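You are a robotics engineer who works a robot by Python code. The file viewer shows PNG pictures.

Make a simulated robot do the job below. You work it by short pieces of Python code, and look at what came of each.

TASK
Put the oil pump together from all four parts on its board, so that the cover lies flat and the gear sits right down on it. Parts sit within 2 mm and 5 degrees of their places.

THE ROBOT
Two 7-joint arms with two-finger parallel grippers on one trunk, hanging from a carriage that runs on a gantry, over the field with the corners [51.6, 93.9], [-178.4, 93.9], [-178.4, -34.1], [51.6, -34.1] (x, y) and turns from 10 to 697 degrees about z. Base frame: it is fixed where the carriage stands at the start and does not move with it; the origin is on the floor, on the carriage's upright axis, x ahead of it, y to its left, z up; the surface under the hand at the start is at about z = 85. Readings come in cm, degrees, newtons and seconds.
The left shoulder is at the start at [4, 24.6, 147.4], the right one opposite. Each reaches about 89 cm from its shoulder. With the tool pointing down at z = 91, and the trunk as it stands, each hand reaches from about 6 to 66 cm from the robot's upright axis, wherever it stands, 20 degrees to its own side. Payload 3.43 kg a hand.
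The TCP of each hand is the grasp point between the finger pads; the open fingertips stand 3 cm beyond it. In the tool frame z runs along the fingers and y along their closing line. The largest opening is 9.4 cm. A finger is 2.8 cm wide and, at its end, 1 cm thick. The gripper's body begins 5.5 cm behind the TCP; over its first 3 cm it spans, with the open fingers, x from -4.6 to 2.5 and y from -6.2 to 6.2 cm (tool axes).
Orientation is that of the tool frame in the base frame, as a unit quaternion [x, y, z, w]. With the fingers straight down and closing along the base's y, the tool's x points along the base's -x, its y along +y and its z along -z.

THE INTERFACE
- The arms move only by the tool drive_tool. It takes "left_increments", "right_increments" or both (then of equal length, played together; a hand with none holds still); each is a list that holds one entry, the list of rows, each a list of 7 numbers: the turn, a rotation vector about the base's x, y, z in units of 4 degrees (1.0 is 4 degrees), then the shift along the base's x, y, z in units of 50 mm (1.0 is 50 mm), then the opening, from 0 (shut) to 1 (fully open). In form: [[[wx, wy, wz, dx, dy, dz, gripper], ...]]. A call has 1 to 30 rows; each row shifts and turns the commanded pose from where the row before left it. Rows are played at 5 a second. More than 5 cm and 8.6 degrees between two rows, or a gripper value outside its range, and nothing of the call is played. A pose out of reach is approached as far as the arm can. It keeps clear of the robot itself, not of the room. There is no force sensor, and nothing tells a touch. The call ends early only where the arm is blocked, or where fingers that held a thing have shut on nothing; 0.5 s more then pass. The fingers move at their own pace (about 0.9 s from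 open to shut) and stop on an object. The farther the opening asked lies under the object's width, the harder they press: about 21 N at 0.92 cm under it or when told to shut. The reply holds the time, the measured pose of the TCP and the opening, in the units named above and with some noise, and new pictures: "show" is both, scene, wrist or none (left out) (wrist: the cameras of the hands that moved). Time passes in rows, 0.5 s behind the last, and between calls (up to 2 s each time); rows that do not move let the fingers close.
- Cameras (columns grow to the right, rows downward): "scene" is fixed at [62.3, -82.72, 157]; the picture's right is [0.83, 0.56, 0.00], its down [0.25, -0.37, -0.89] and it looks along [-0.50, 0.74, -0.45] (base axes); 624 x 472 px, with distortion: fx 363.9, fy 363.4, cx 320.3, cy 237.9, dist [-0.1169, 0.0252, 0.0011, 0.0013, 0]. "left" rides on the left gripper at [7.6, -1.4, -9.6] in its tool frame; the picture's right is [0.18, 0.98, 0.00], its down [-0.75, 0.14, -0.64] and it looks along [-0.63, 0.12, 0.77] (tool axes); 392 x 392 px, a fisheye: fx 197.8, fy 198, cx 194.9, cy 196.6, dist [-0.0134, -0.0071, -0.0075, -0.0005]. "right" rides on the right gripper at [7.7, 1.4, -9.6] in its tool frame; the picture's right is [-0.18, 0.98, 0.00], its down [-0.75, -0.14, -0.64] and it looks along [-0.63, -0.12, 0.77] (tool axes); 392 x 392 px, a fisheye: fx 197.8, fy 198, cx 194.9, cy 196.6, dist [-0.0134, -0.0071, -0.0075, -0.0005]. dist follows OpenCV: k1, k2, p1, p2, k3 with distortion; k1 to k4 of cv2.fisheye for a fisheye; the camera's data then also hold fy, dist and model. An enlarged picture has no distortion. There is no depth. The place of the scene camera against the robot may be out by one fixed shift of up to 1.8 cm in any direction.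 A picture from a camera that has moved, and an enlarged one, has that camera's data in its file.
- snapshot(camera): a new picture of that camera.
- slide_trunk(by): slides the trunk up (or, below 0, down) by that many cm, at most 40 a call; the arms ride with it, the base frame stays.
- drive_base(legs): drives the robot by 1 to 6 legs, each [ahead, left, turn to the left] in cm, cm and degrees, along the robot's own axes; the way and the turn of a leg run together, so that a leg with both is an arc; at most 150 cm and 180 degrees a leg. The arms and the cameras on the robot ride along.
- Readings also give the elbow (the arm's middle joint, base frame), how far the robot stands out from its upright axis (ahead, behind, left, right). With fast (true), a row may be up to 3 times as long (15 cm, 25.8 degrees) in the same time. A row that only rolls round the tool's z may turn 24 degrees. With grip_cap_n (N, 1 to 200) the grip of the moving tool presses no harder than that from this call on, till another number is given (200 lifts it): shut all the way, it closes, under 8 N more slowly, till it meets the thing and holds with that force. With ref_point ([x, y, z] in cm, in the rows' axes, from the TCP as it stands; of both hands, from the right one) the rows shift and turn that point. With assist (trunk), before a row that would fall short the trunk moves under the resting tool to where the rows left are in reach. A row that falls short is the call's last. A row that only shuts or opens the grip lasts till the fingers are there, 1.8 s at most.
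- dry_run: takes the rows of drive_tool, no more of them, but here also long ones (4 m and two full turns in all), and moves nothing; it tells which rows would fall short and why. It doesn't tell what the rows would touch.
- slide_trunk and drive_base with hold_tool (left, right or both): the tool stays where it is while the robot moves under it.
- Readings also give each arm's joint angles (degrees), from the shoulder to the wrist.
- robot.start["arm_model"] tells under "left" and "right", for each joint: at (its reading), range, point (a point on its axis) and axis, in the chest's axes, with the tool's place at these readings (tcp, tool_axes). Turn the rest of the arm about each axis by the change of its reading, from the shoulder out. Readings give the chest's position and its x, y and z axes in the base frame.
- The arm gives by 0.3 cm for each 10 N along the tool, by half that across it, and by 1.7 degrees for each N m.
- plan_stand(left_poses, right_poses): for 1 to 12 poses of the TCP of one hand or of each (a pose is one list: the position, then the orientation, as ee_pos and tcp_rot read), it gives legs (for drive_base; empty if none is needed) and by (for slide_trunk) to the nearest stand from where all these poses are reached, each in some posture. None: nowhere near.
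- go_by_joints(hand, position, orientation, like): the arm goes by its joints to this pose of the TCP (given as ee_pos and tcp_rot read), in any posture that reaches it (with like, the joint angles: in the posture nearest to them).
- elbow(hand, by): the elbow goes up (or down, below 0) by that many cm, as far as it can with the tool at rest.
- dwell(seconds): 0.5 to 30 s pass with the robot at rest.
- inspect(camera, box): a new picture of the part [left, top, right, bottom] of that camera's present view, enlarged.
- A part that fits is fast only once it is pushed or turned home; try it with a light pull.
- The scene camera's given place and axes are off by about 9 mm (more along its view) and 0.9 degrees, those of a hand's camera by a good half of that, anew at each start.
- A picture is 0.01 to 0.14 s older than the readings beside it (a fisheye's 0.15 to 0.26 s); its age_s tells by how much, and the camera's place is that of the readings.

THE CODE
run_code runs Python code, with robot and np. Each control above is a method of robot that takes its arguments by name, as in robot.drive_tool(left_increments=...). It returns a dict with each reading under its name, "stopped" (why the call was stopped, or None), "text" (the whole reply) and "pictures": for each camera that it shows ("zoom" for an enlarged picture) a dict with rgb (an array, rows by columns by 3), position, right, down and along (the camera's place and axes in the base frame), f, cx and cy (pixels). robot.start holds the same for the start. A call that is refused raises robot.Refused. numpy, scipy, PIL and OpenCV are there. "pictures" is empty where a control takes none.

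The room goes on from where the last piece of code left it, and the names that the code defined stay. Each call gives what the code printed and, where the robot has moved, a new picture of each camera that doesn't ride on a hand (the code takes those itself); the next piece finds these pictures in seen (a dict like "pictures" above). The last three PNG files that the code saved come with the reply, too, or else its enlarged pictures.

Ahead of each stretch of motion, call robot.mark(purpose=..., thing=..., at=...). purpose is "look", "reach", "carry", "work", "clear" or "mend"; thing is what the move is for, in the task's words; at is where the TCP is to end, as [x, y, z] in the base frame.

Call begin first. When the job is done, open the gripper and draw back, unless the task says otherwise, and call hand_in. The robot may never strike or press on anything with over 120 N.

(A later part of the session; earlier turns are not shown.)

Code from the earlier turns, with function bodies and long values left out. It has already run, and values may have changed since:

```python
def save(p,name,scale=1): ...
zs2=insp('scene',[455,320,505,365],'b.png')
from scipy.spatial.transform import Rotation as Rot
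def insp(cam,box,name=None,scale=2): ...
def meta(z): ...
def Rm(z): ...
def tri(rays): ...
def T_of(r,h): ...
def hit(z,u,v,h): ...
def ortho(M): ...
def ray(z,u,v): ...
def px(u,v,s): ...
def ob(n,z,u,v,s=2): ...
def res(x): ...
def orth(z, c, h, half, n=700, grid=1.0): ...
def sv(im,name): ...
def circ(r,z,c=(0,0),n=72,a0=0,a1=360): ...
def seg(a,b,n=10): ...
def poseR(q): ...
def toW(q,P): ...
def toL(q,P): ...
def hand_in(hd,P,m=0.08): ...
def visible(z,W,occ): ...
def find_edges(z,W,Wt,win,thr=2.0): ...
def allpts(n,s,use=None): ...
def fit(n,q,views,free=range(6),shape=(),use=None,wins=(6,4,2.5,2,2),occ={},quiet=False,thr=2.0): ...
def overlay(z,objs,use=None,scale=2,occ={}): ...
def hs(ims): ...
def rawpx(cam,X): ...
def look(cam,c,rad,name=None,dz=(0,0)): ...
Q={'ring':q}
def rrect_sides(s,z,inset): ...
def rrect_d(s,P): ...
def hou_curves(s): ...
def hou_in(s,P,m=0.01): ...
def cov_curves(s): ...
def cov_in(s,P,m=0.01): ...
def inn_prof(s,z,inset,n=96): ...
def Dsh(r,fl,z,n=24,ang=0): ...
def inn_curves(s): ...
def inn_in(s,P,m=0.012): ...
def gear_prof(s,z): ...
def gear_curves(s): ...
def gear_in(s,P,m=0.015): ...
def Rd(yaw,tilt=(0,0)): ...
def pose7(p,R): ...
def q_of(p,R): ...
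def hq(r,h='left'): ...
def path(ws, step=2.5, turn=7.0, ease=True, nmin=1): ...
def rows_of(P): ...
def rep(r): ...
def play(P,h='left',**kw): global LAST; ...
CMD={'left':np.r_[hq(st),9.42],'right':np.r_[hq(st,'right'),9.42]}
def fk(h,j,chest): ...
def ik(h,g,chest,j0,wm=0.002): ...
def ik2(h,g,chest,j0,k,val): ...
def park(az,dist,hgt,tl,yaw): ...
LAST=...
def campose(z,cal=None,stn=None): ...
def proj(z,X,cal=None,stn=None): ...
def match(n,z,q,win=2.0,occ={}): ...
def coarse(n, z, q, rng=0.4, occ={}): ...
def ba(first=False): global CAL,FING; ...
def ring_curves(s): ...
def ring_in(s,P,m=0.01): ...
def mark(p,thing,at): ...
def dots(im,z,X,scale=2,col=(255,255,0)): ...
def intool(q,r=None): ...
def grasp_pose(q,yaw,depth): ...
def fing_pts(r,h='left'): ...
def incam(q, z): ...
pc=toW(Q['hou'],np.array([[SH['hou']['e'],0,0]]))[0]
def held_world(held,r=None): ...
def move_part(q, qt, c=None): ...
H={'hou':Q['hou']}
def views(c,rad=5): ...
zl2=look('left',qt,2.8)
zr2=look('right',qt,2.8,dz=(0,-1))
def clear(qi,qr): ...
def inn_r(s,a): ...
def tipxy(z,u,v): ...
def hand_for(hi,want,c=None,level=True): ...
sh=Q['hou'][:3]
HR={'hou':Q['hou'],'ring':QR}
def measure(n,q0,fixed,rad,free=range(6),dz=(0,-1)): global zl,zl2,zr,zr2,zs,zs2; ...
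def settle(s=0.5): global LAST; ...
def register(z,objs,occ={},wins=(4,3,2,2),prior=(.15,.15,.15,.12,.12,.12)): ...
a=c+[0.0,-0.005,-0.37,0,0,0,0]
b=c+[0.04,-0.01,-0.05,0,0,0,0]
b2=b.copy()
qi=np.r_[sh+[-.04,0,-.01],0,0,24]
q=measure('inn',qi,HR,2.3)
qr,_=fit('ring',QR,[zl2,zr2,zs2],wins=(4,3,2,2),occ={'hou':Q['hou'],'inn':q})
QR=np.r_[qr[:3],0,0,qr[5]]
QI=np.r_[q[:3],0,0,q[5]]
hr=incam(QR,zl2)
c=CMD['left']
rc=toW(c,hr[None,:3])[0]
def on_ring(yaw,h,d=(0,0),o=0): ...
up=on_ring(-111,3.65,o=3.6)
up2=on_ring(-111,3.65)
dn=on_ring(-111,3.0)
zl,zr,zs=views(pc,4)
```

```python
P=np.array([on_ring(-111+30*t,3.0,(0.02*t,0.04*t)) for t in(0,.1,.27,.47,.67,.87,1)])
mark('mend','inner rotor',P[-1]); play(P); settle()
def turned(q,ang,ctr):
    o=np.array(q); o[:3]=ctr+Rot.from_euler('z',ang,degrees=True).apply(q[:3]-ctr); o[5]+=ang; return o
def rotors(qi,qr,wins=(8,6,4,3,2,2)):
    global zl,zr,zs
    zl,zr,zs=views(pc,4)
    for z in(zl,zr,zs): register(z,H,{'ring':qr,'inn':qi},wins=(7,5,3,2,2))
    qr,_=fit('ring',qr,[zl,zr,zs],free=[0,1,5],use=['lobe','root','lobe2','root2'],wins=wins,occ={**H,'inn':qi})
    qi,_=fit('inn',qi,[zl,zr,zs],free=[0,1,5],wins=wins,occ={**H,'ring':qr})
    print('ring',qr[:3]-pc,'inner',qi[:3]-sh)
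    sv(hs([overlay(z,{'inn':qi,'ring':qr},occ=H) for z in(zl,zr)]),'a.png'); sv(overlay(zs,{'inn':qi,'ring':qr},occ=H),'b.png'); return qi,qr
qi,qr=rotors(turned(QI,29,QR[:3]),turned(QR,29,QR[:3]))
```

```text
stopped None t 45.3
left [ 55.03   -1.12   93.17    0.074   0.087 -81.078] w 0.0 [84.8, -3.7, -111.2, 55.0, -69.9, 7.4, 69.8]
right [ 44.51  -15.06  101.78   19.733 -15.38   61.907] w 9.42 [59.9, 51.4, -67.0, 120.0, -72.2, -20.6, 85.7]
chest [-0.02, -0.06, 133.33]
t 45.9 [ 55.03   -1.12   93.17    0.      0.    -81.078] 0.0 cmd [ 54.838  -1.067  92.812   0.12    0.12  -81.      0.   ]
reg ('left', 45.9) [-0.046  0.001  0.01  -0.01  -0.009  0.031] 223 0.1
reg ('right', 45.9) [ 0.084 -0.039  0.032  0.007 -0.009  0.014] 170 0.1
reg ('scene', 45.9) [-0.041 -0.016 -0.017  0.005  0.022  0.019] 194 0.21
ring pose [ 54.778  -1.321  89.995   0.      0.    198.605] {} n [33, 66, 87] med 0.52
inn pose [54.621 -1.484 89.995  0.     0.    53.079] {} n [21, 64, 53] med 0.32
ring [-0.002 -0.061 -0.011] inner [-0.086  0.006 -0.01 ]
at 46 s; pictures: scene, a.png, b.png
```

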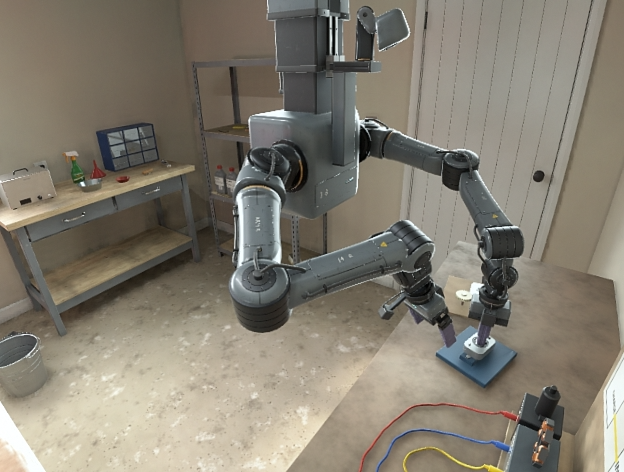

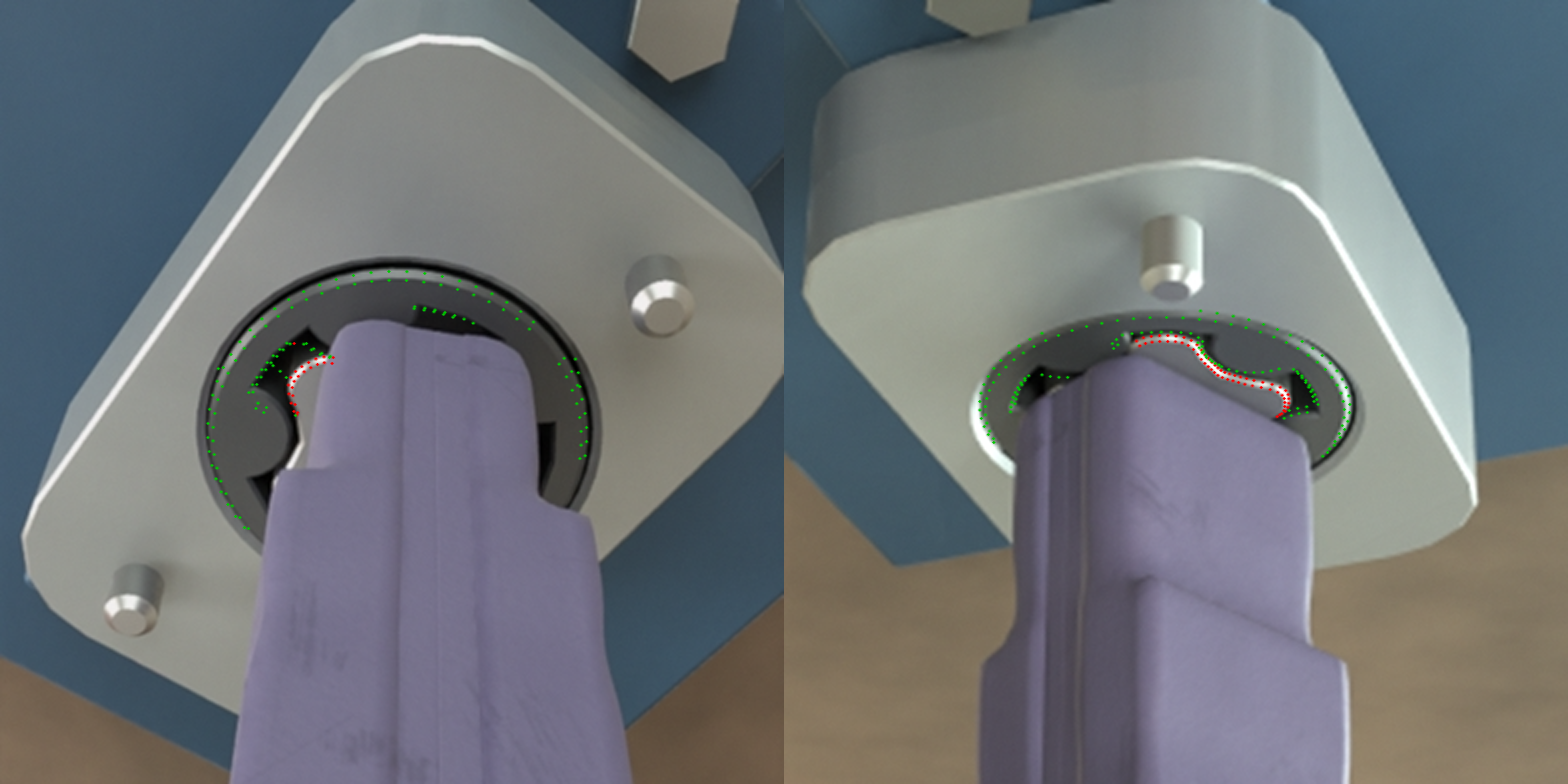

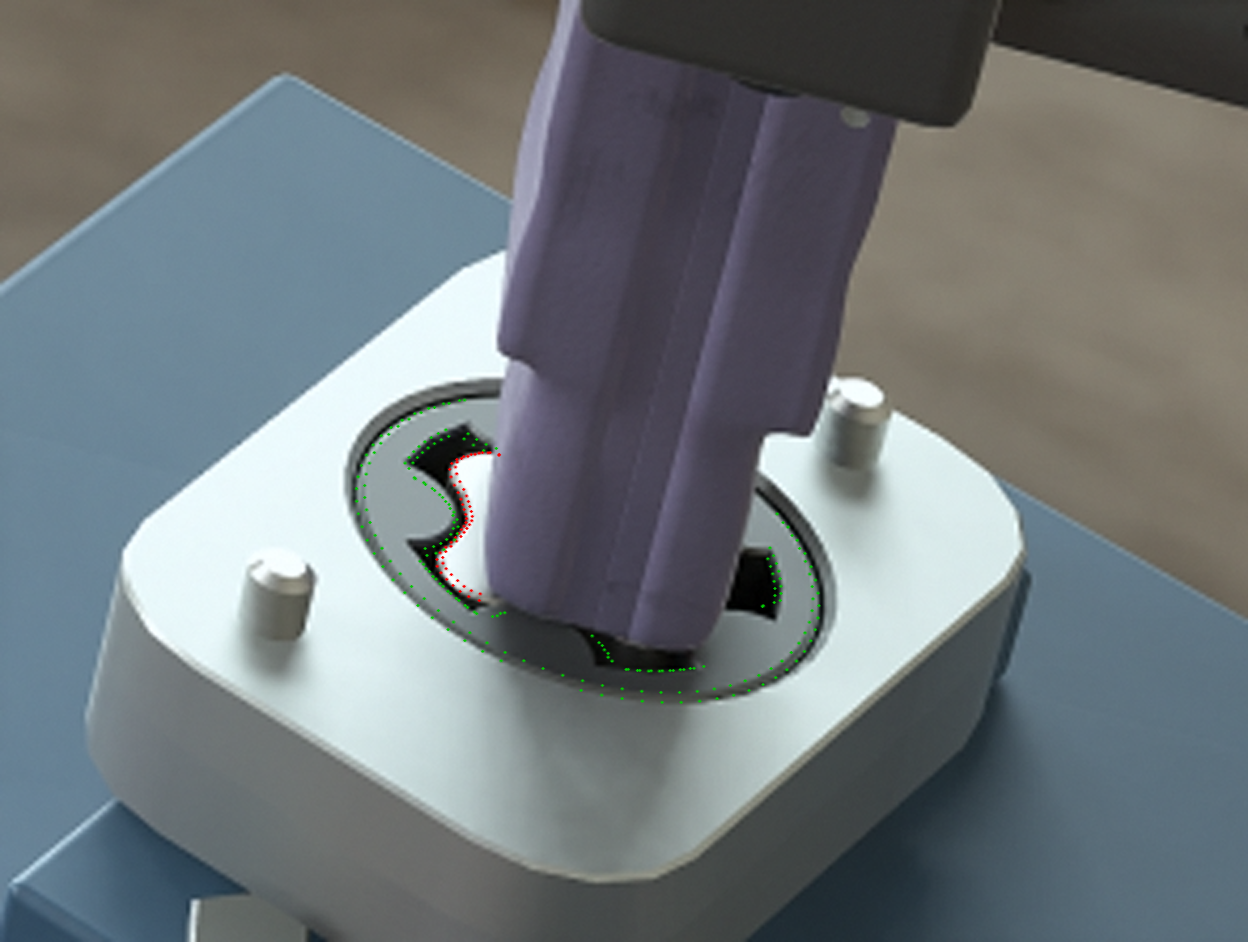

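```python
P=np.array([on_ring(-81+15*t,3.0,(0.02+0.02*t,0.04+0.01*t)) for t in(0,.25,.65,1)])
mark('mend','inner rotor',P[-1]); play(P); settle()
qi,qr=rotors(turned(qi,12,qr[:3]),turned(qr,8,qr[:3]))
```

```text
stopped None t 47.0
left [ 54.99   -0.97   93.24    0.      0.    -66.077] w 0.0 [83.1, -3.2, -107.5, 54.0, -72.0, 4.3, 82.8]
right [ 44.54  -15.08  101.8    19.733 -15.38   61.907] w 9.42 [59.9, 51.4, -67.0, 120.0, -72.2, -20.6, 85.7]
chest [-0.0, -0.08, 133.32]
t 47.6 [ 54.99   -0.97   93.24   -0.096   0.062 -66.014] 0.0 cmd [ 54.844  -1.045  92.812   0.12    0.12  -66.      0.   ]
reg ('left', 47.6) [ 0.138 -0.034  0.14  -0.005  0.001 -0.003] 211 0.09
reg ('right', 47.6) [ 0.081 -0.034  0.013  0.022 -0.005  0.022] 171 0.09
reg ('scene', 47.6) [-0.046 -0.01  -0.052  0.012  0.017  0.015] 186 0.19
ring pose [ 54.815  -1.305  89.995   0.      0.    202.927] {} n [34, 73, 92] med 0.43
inn pose [54.709 -1.472 89.995  0.     0.    62.552] {} n [25, 70, 69] med 0.33
ring [ 0.035 -0.045 -0.011] inner [ 0.002  0.018 -0.01 ]
at 48 s; pictures: scene, a.png, b.png
```

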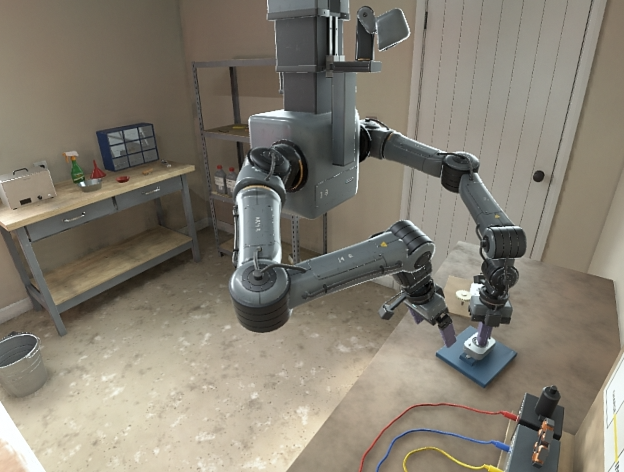

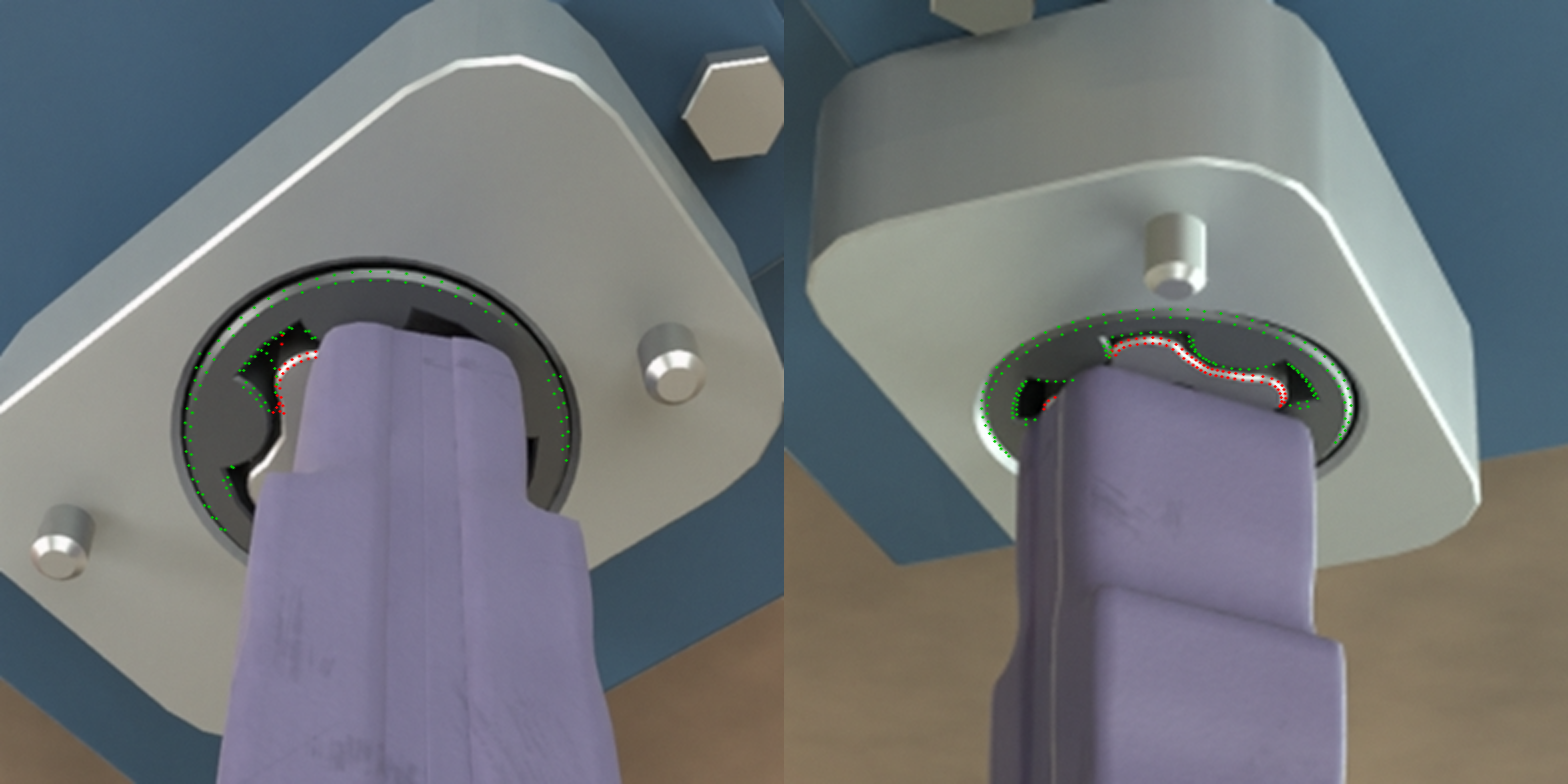

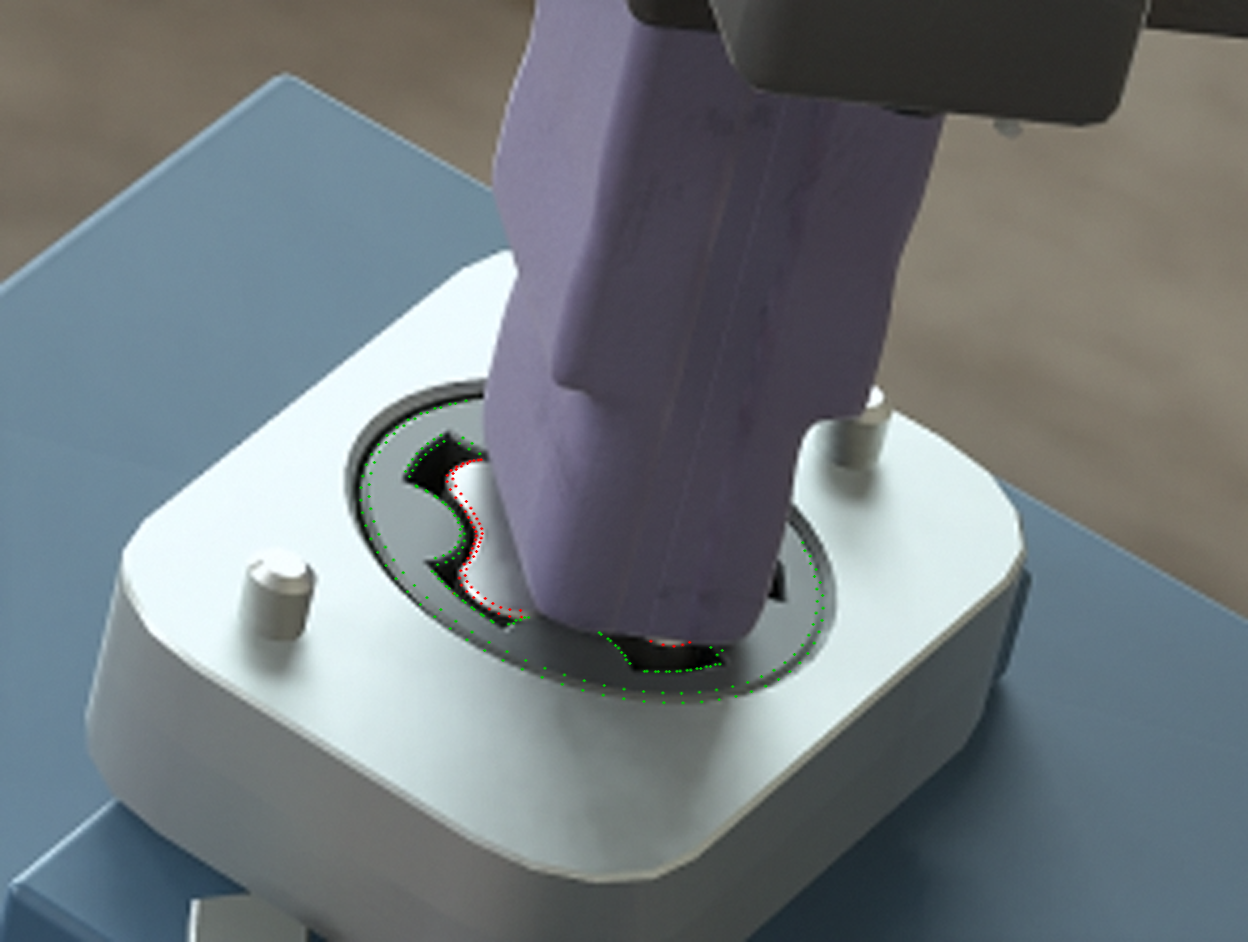

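```python
c=CMD['left']
P=np.array([c,c+[0,0,.35,0,0,0,0],c+[0,0,.9,0,0,0,0],c+[0,0,1.9,0,0,0,9.42],c+[0,.1,2.8,0,0,-2,9.42],c+[0,.2,3.2,0,0,-4,9.42]])
mark('clear','inner rotor',P[-1]); play(P); settle()
QI,QR=rotors(qi,qr)
zl2=look('left',QI,2.3); QI2,_=fit('inn',QI,[zl2,zr,zs],wins=(3,2,2),occ={**H,'ring':QR}); print(QI2[:3]-sh)
sv(overlay(zl2,{'inn':QI2},occ=H),'c.png')
```

```text
stopped None t 49.1
left [ 54.89   -0.9    95.94   -0.038  -0.254 -69.956] w 9.37 [88.7, -2.1, -111.3, 59.6, -70.7, 9.3, 83.6]
right [ 44.47  -15.09  101.78   19.733 -15.38   61.907] w 9.42 [60.0, 51.4, -67.0, 120.0, -72.2, -20.5, 85.7]
chest [-0.05, -0.08, 133.3]
t 49.6 [ 54.87   -0.9    95.92   -0.038  -0.254 -69.956] 9.37 cmd [ 54.844  -0.845  96.012   0.12    0.12  -70.      9.42 ]
reg ('left', 49.6) [-0.104  0.077  0.123 -0.045 -0.025 -0.057] 281 0.1
reg ('right', 49.6) [ 0.074 -0.023  0.018  0.029  0.001  0.022] 171 0.09
reg ('scene', 49.6) [-0.044 -0.025 -0.019 -0.003  0.02   0.011] 254 0.21
ring pose [ 54.818  -1.293  89.995   0.      0.    203.113] {} n [203, 177, 200] med 0.35
inn pose [54.67  -1.454 89.995  0.     0.    62.802] {} n [275, 217, 253] med 0.36
ring [ 0.038 -0.033 -0.011] inner [-0.037  0.036 -0.01 ]
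inn pose [54.679 -1.45  89.986  0.064  0.082 62.729] {} n [265, 219, 241] med 0.25
[-0.028  0.04  -0.019]
at 50 s; pictures: scene, a.png, b.png, c.png
```

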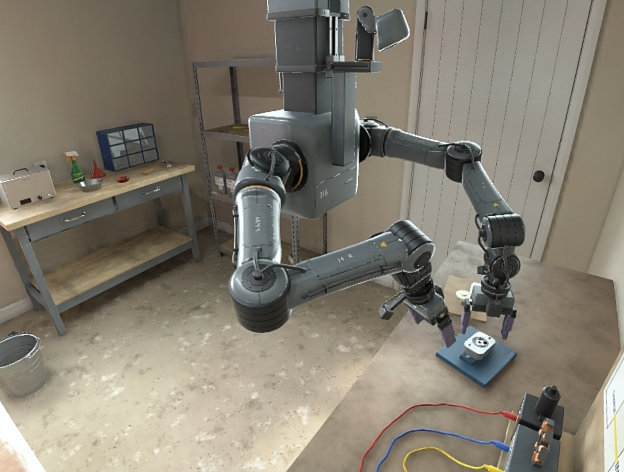

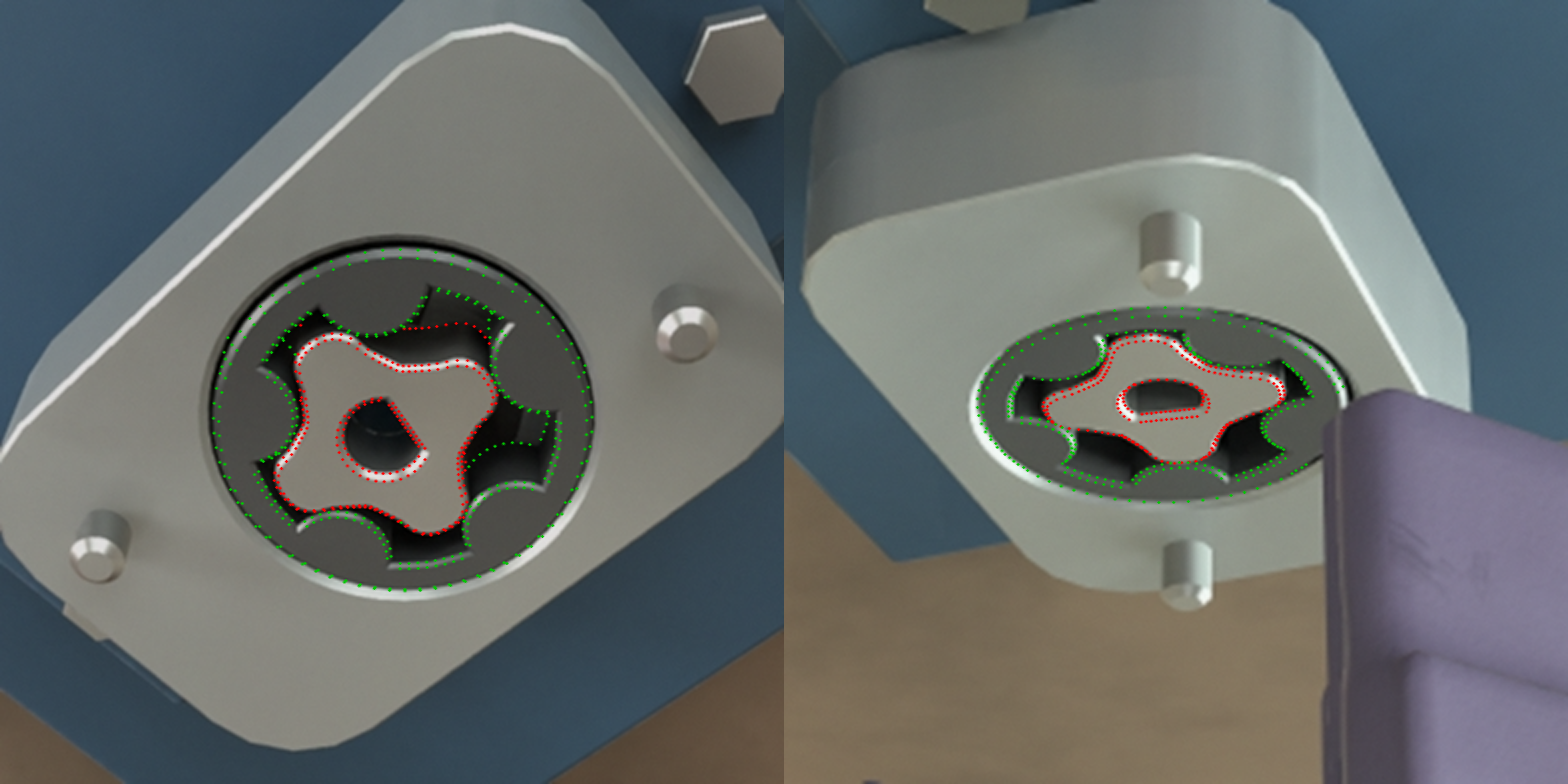

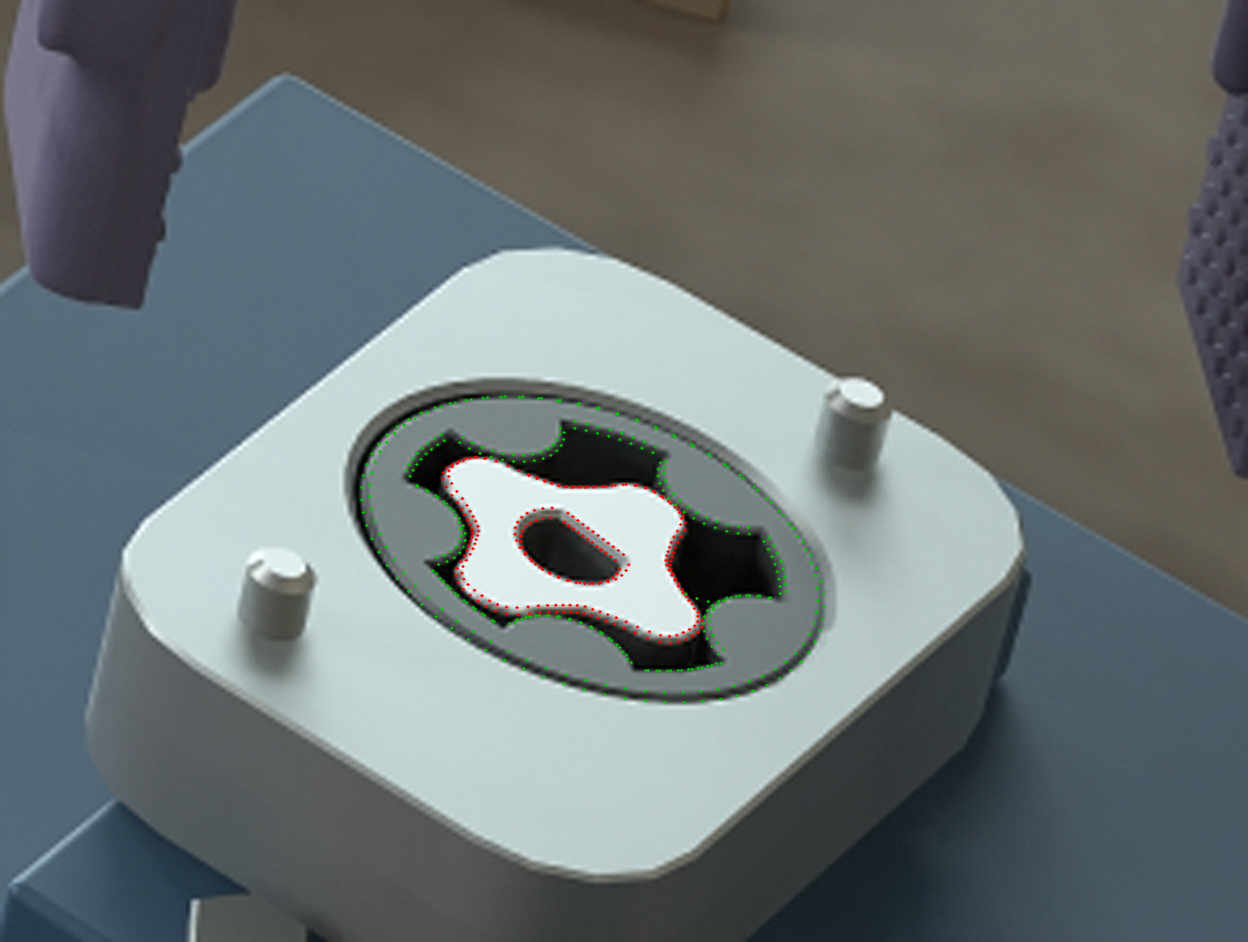

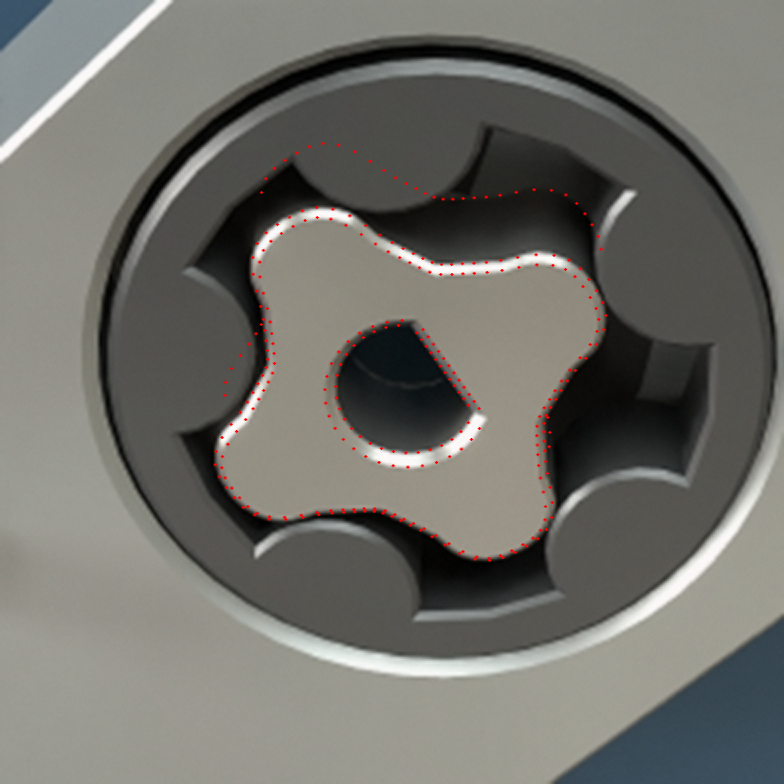

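```python
QI=np.r_[QI2[:3],0,0,QI2[5]]
c=CMD['left']; yc=Q['cov'][5]-450; g=grasp_pose(Q['cov'],yc,0.7); hov=np.r_[g+[0,0,2.2,0,0,0],9.42]; print(g)
P1=path([c,[53.5,7,98.2,0,0,-100,9.42],[50,22,98.2,0,0,-152,9.42],[g[0]+.1,g[1]-.2,95,0,0,yc,9.42],hov],step=2.8,turn=7.8)
yh=Q['hou'][5]-90
test=np.array([c,[50,22,98.2,0,0,-152,9.42],hov,np.r_[g,9.42],[g[0],g[1],96,0,0,yc,0],[51.5,15,98.5,0,0,-95,0],[sh[0],sh[1],97,0,0,yh,0],[sh[0],sh[1],93.2,0,0,yh,9.42]])
r=robot.dry_run(left_increments=[rows_of(test)]); print(r['text'])
r2=robot.dry_run(left_increments=[rows_of(P1)]); print(len(P1),r2['text'])
if 'short' not in r['text']+r2['text']:
    mark('reach','cover',g); play(P1); settle()
    zl=look('left',Q['cov'],5.2); zs=look('scene',Q['cov']-[0,3,0,0,0,0],8)
    q,_=fit('cov',coarse('cov',zl,Q['cov']),[zl],wins=(5,3,2,2)); hi=incam(q,zl); print(hi)
    sv(overlay(zl,{'cov':q}),'a.png'); sv(overlay(zs,{'cov':Q['cov'],'gear':Q['gear']}),'b.png')
```

```text
[  47.963   29.078   89.091    0.       0.    -172.784]
every row is in reach
19 every row is in reach
Traceback (most recent call last):
  File "code46", line 9, in <module>
    mark('reach','cover',g); play(P1); settle()
                             ~~~~^^^^
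Refused: row 14 steps farther than a row can; nothing moved
at 50 s; pictures: scene
```

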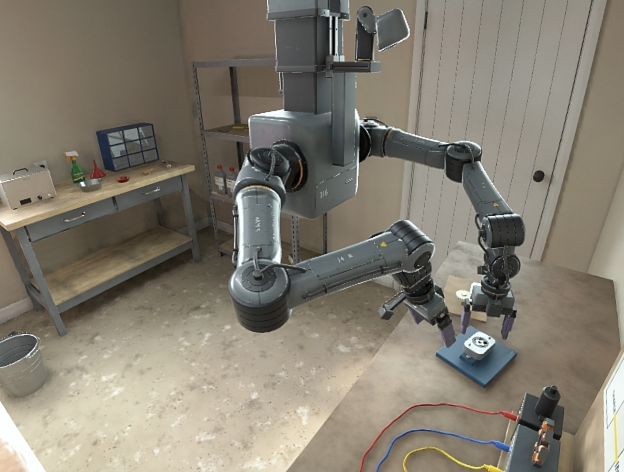

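```python
_path=path
def path(ws,step=2.5,turn=7.0,ease=True,nmin=1):
    while True:
        P=_path(ws,step,turn,ease,nmin); R=np.array(rows_of(P))
        if np.linalg.norm(R[:,:3],axis=1).max()*4<8.4 and np.linalg.norm(R[:,3:6],axis=1).max()<.95: return P
        nmin=len(P)
P1=path([c,[53.5,7,98.2,0,0,-100,9.42],[50,22,98.2,0,0,-152,9.42],[g[0]+.1,g[1]-.2,95,0,0,yc,9.42],hov],step=2.8,turn=7.5); print(len(P1))
mark('reach','cover',g); play(P1); settle()
zl=look('left',Q['cov'],5.2); zs=look('scene',Q['cov']-[0,3,0,0,0,0],8)
q,_=fit('cov',coarse('cov',zl,Q['cov']),[zl],wins=(5,3,2,2)); hi=incam(q,zl); print(hi)
sv(overlay(zl,{'cov':q}),'a.png'); sv(overlay(zs,{'cov':Q['cov'],'gear':Q['gear']}),'b.png')
```

```text
21
stopped None t 54.0
left [  48.      28.98    91.21    -0.243    0.214 -172.661] w 9.37 [94.7, 42.3, -126.8, 95.0, -56.1, 1.1, -31.0]
right [ 44.47  -15.08  101.77   19.733 -15.38   61.907] w 9.42 [60.0, 51.4, -67.0, 120.0, -72.2, -20.5, 85.7]
chest [-0.05, -0.08, 133.29]
t 54.5 [  48.01    28.98    91.24    -0.236    0.1   -172.661] 9.37 cmd [  47.963   29.078   91.291    0.       0.    -172.784    9.42 ]
cov pose [ 47.938  29.305  86.742  -0.048   0.301 277.356] {} n [355] med 0.15
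[-0.016 -0.12  -4.646 -0.291 -0.076 89.98 ]
at 54 s; pictures: scene, a.png, b.png
```

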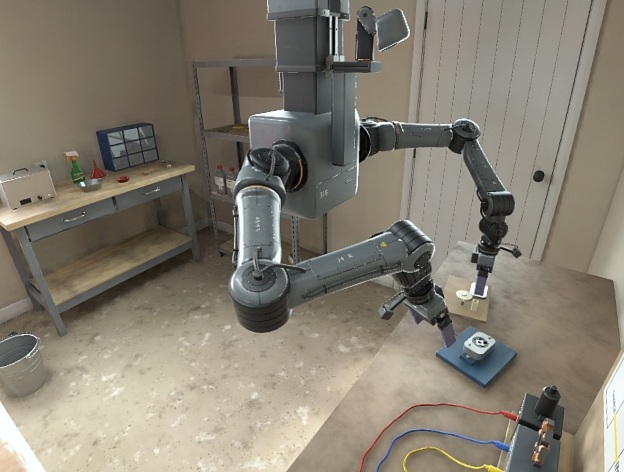

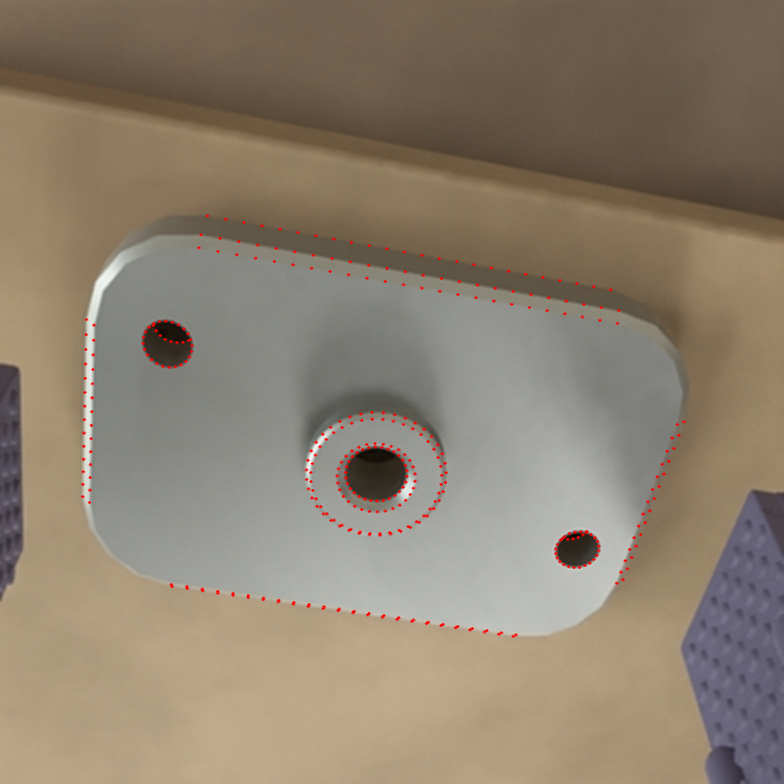

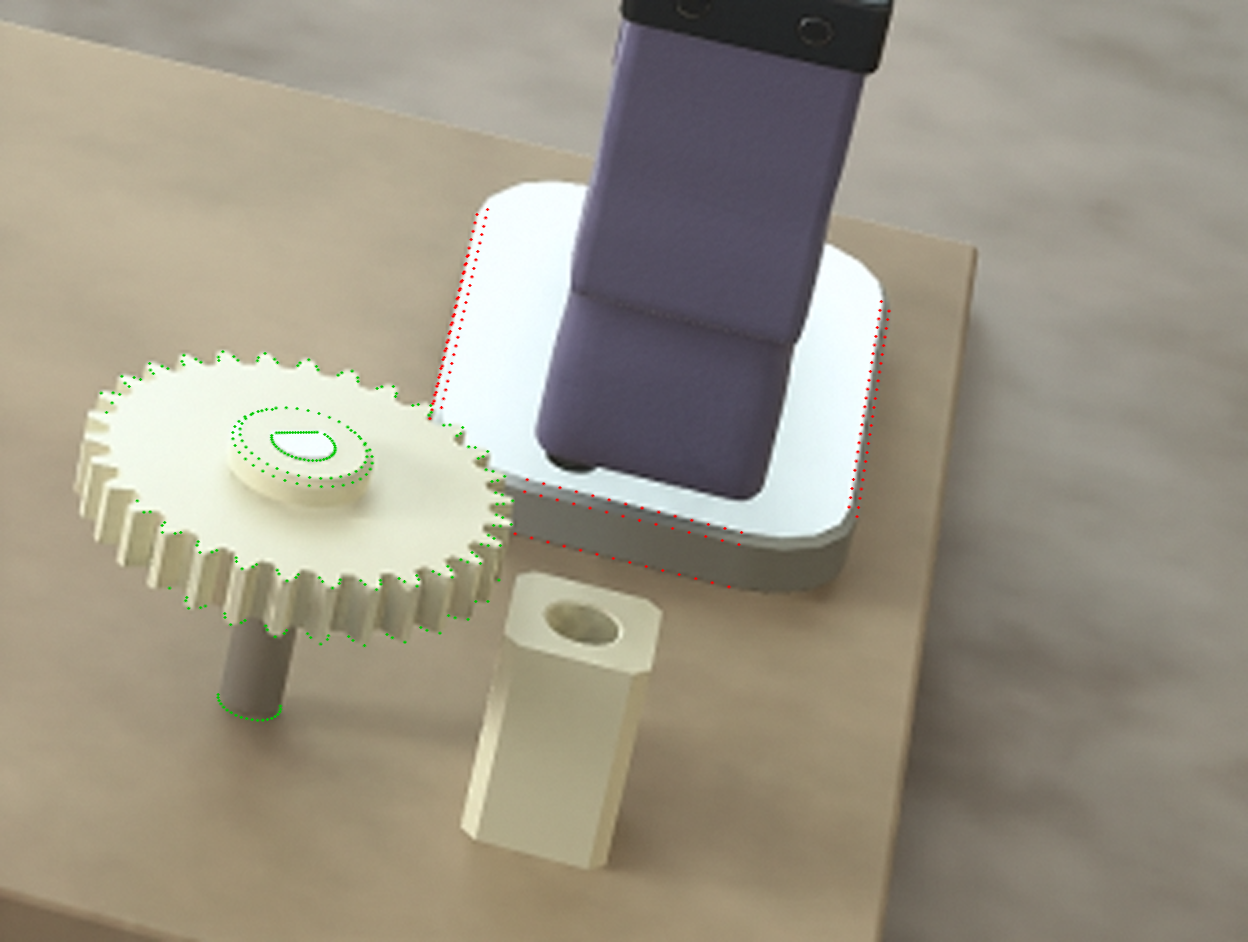

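```python
c=CMD['left']; g=hand_for(hi,[0.04,-0.06,-2.46,90]); print(g)
P=path([c,np.r_[g,9.42]],step=0.7); P=np.vstack([P,P[-1],np.r_[g,0]])
mark('reach','cover',g); play(P,grip_cap_n=15)
zl=look('left',Q['cov'],5.2); q,_=fit('cov',coarse('cov',zl,q),[zl],wins=(5,3,2,2)); held=incam(q,zl); print(held)
sv(overlay(zl,{'cov':q}),'a.png')
```

```text
[  48.011   29.144   89.105    0.       0.    -172.803]
stopped None t 56.6
left [  48.08    29.09    89.08    -0.244    0.214 -172.547] w 8.34 [89.8, 42.5, -123.3, 92.3, -56.5, -1.0, -33.2]
right [ 44.47  -15.09  101.77   19.733 -15.38   61.907] w 9.42 [60.0, 51.4, -66.9, 120.0, -72.3, -20.5, 85.8]
chest [0.02, 0.09, 133.24]
cov pose [ 48.037  29.18   86.675   0.197   0.047 277.331] {} n [322] med 0.13
[-0.068 -0.056 -2.448 -0.458  0.252 89.883]
at 57 s; pictures: scene, a.png
```

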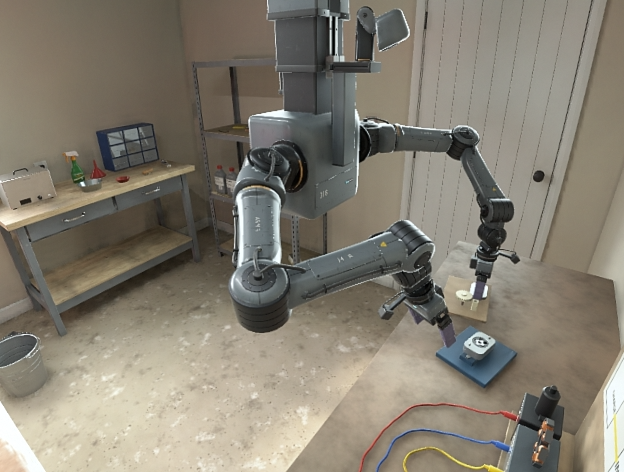

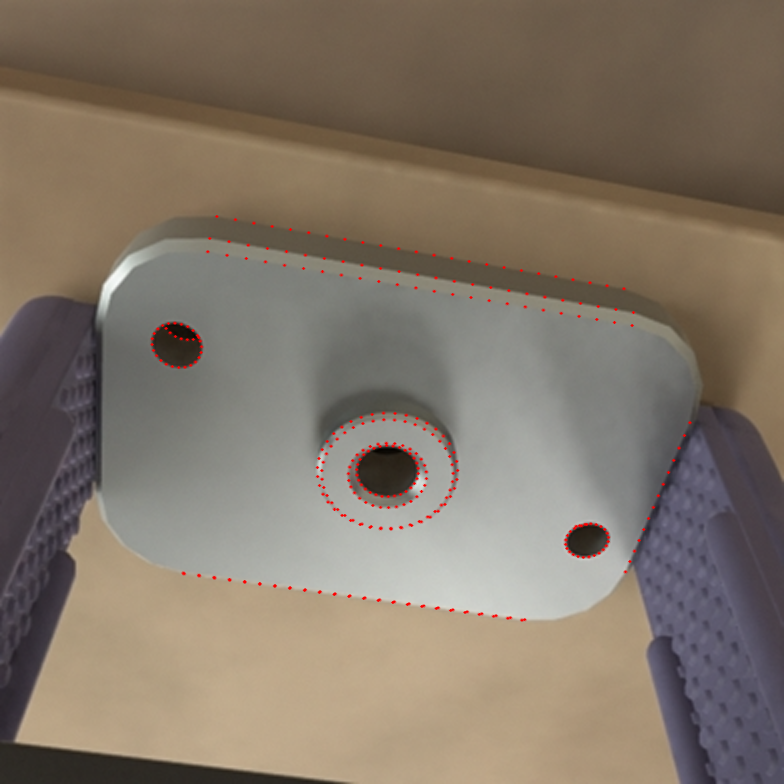

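```python
c=CMD['left']; yh=Q['hou'][5]-held[5]
e=np.r_[sh+[0,0,2.0]-poseR([0,0,0,0,0,yh])@held[:3],0,0,yh,0]
Pa=np.array([c+[0,0,d,0,0,0,0] for d in(0,.15,.45,1.0,2.0,3.3,4.6)])
Pb=path([Pa[-1],[48.8,28.8,96.3,0,0,-160,0],[53,19,98,0,0,-100,0],[e[0]+.1,e[1]+3,97.5,0,0,yh-14,0],e+[0,0,1.5,0,0,0,0],e],step=2.4,turn=7.8)
r=robot.dry_run(left_increments=[rows_of(np.vstack([c,Pb]))[:30]]); print(len(Pb),r['text'])
HA={'hou':Q['hou'],'ring':QR,'inn':QI}
if 'short' not in r['text']:
    mark('carry','cover',e-[0,0,1.1,0,0,0,0]); play(Pa)
    if not LAST['stopped']:
        play(Pb)
        if not LAST['stopped']:
            settle(); zl,zr,zs=views(pc,5.5); q=held_world(held)
            sv(hs([overlay(z,{'cov':q,**H}) for z in(zl,zr)]),'a.png'); sv(overlay(zs,{'cov':q,**H}),'b.png')
```

```text
27 every row is in reach
stopped None t 58.3
left [  48.17    29.09    93.6      0.015   -0.229 -172.661] w 8.34 [94.7, 44.9, -121.3, 97.2, -61.6, -0.2, -31.3]
right [ 44.46  -15.11  101.76   19.733 -15.38   61.907] w 9.42 [60.0, 51.4, -66.9, 120.0, -72.2, -20.5, 85.8]
chest [0.02, 0.08, 133.24]
stopped None t 63.9
left [ 54.64   -1.53   94.37   -0.018  -0.113 -17.606] w 8.34 [86.6, -3.5, -111.4, 57.1, -70.1, 8.3, 135.2]
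right [ 44.47  -15.07  101.77   19.733 -15.38   61.907] w 9.42 [59.7, 51.3, -66.8, 119.9, -72.2, -20.7, 85.6]
chest [0.05, 0.05, 133.45]
t 64.4 [ 54.64   -1.55   94.38   -0.018  -0.113 -17.606] 8.34 cmd [ 54.788  -1.456  94.453   0.      0.    -17.502   0.   ]
at 64 s; pictures: scene, a.png, b.png
```

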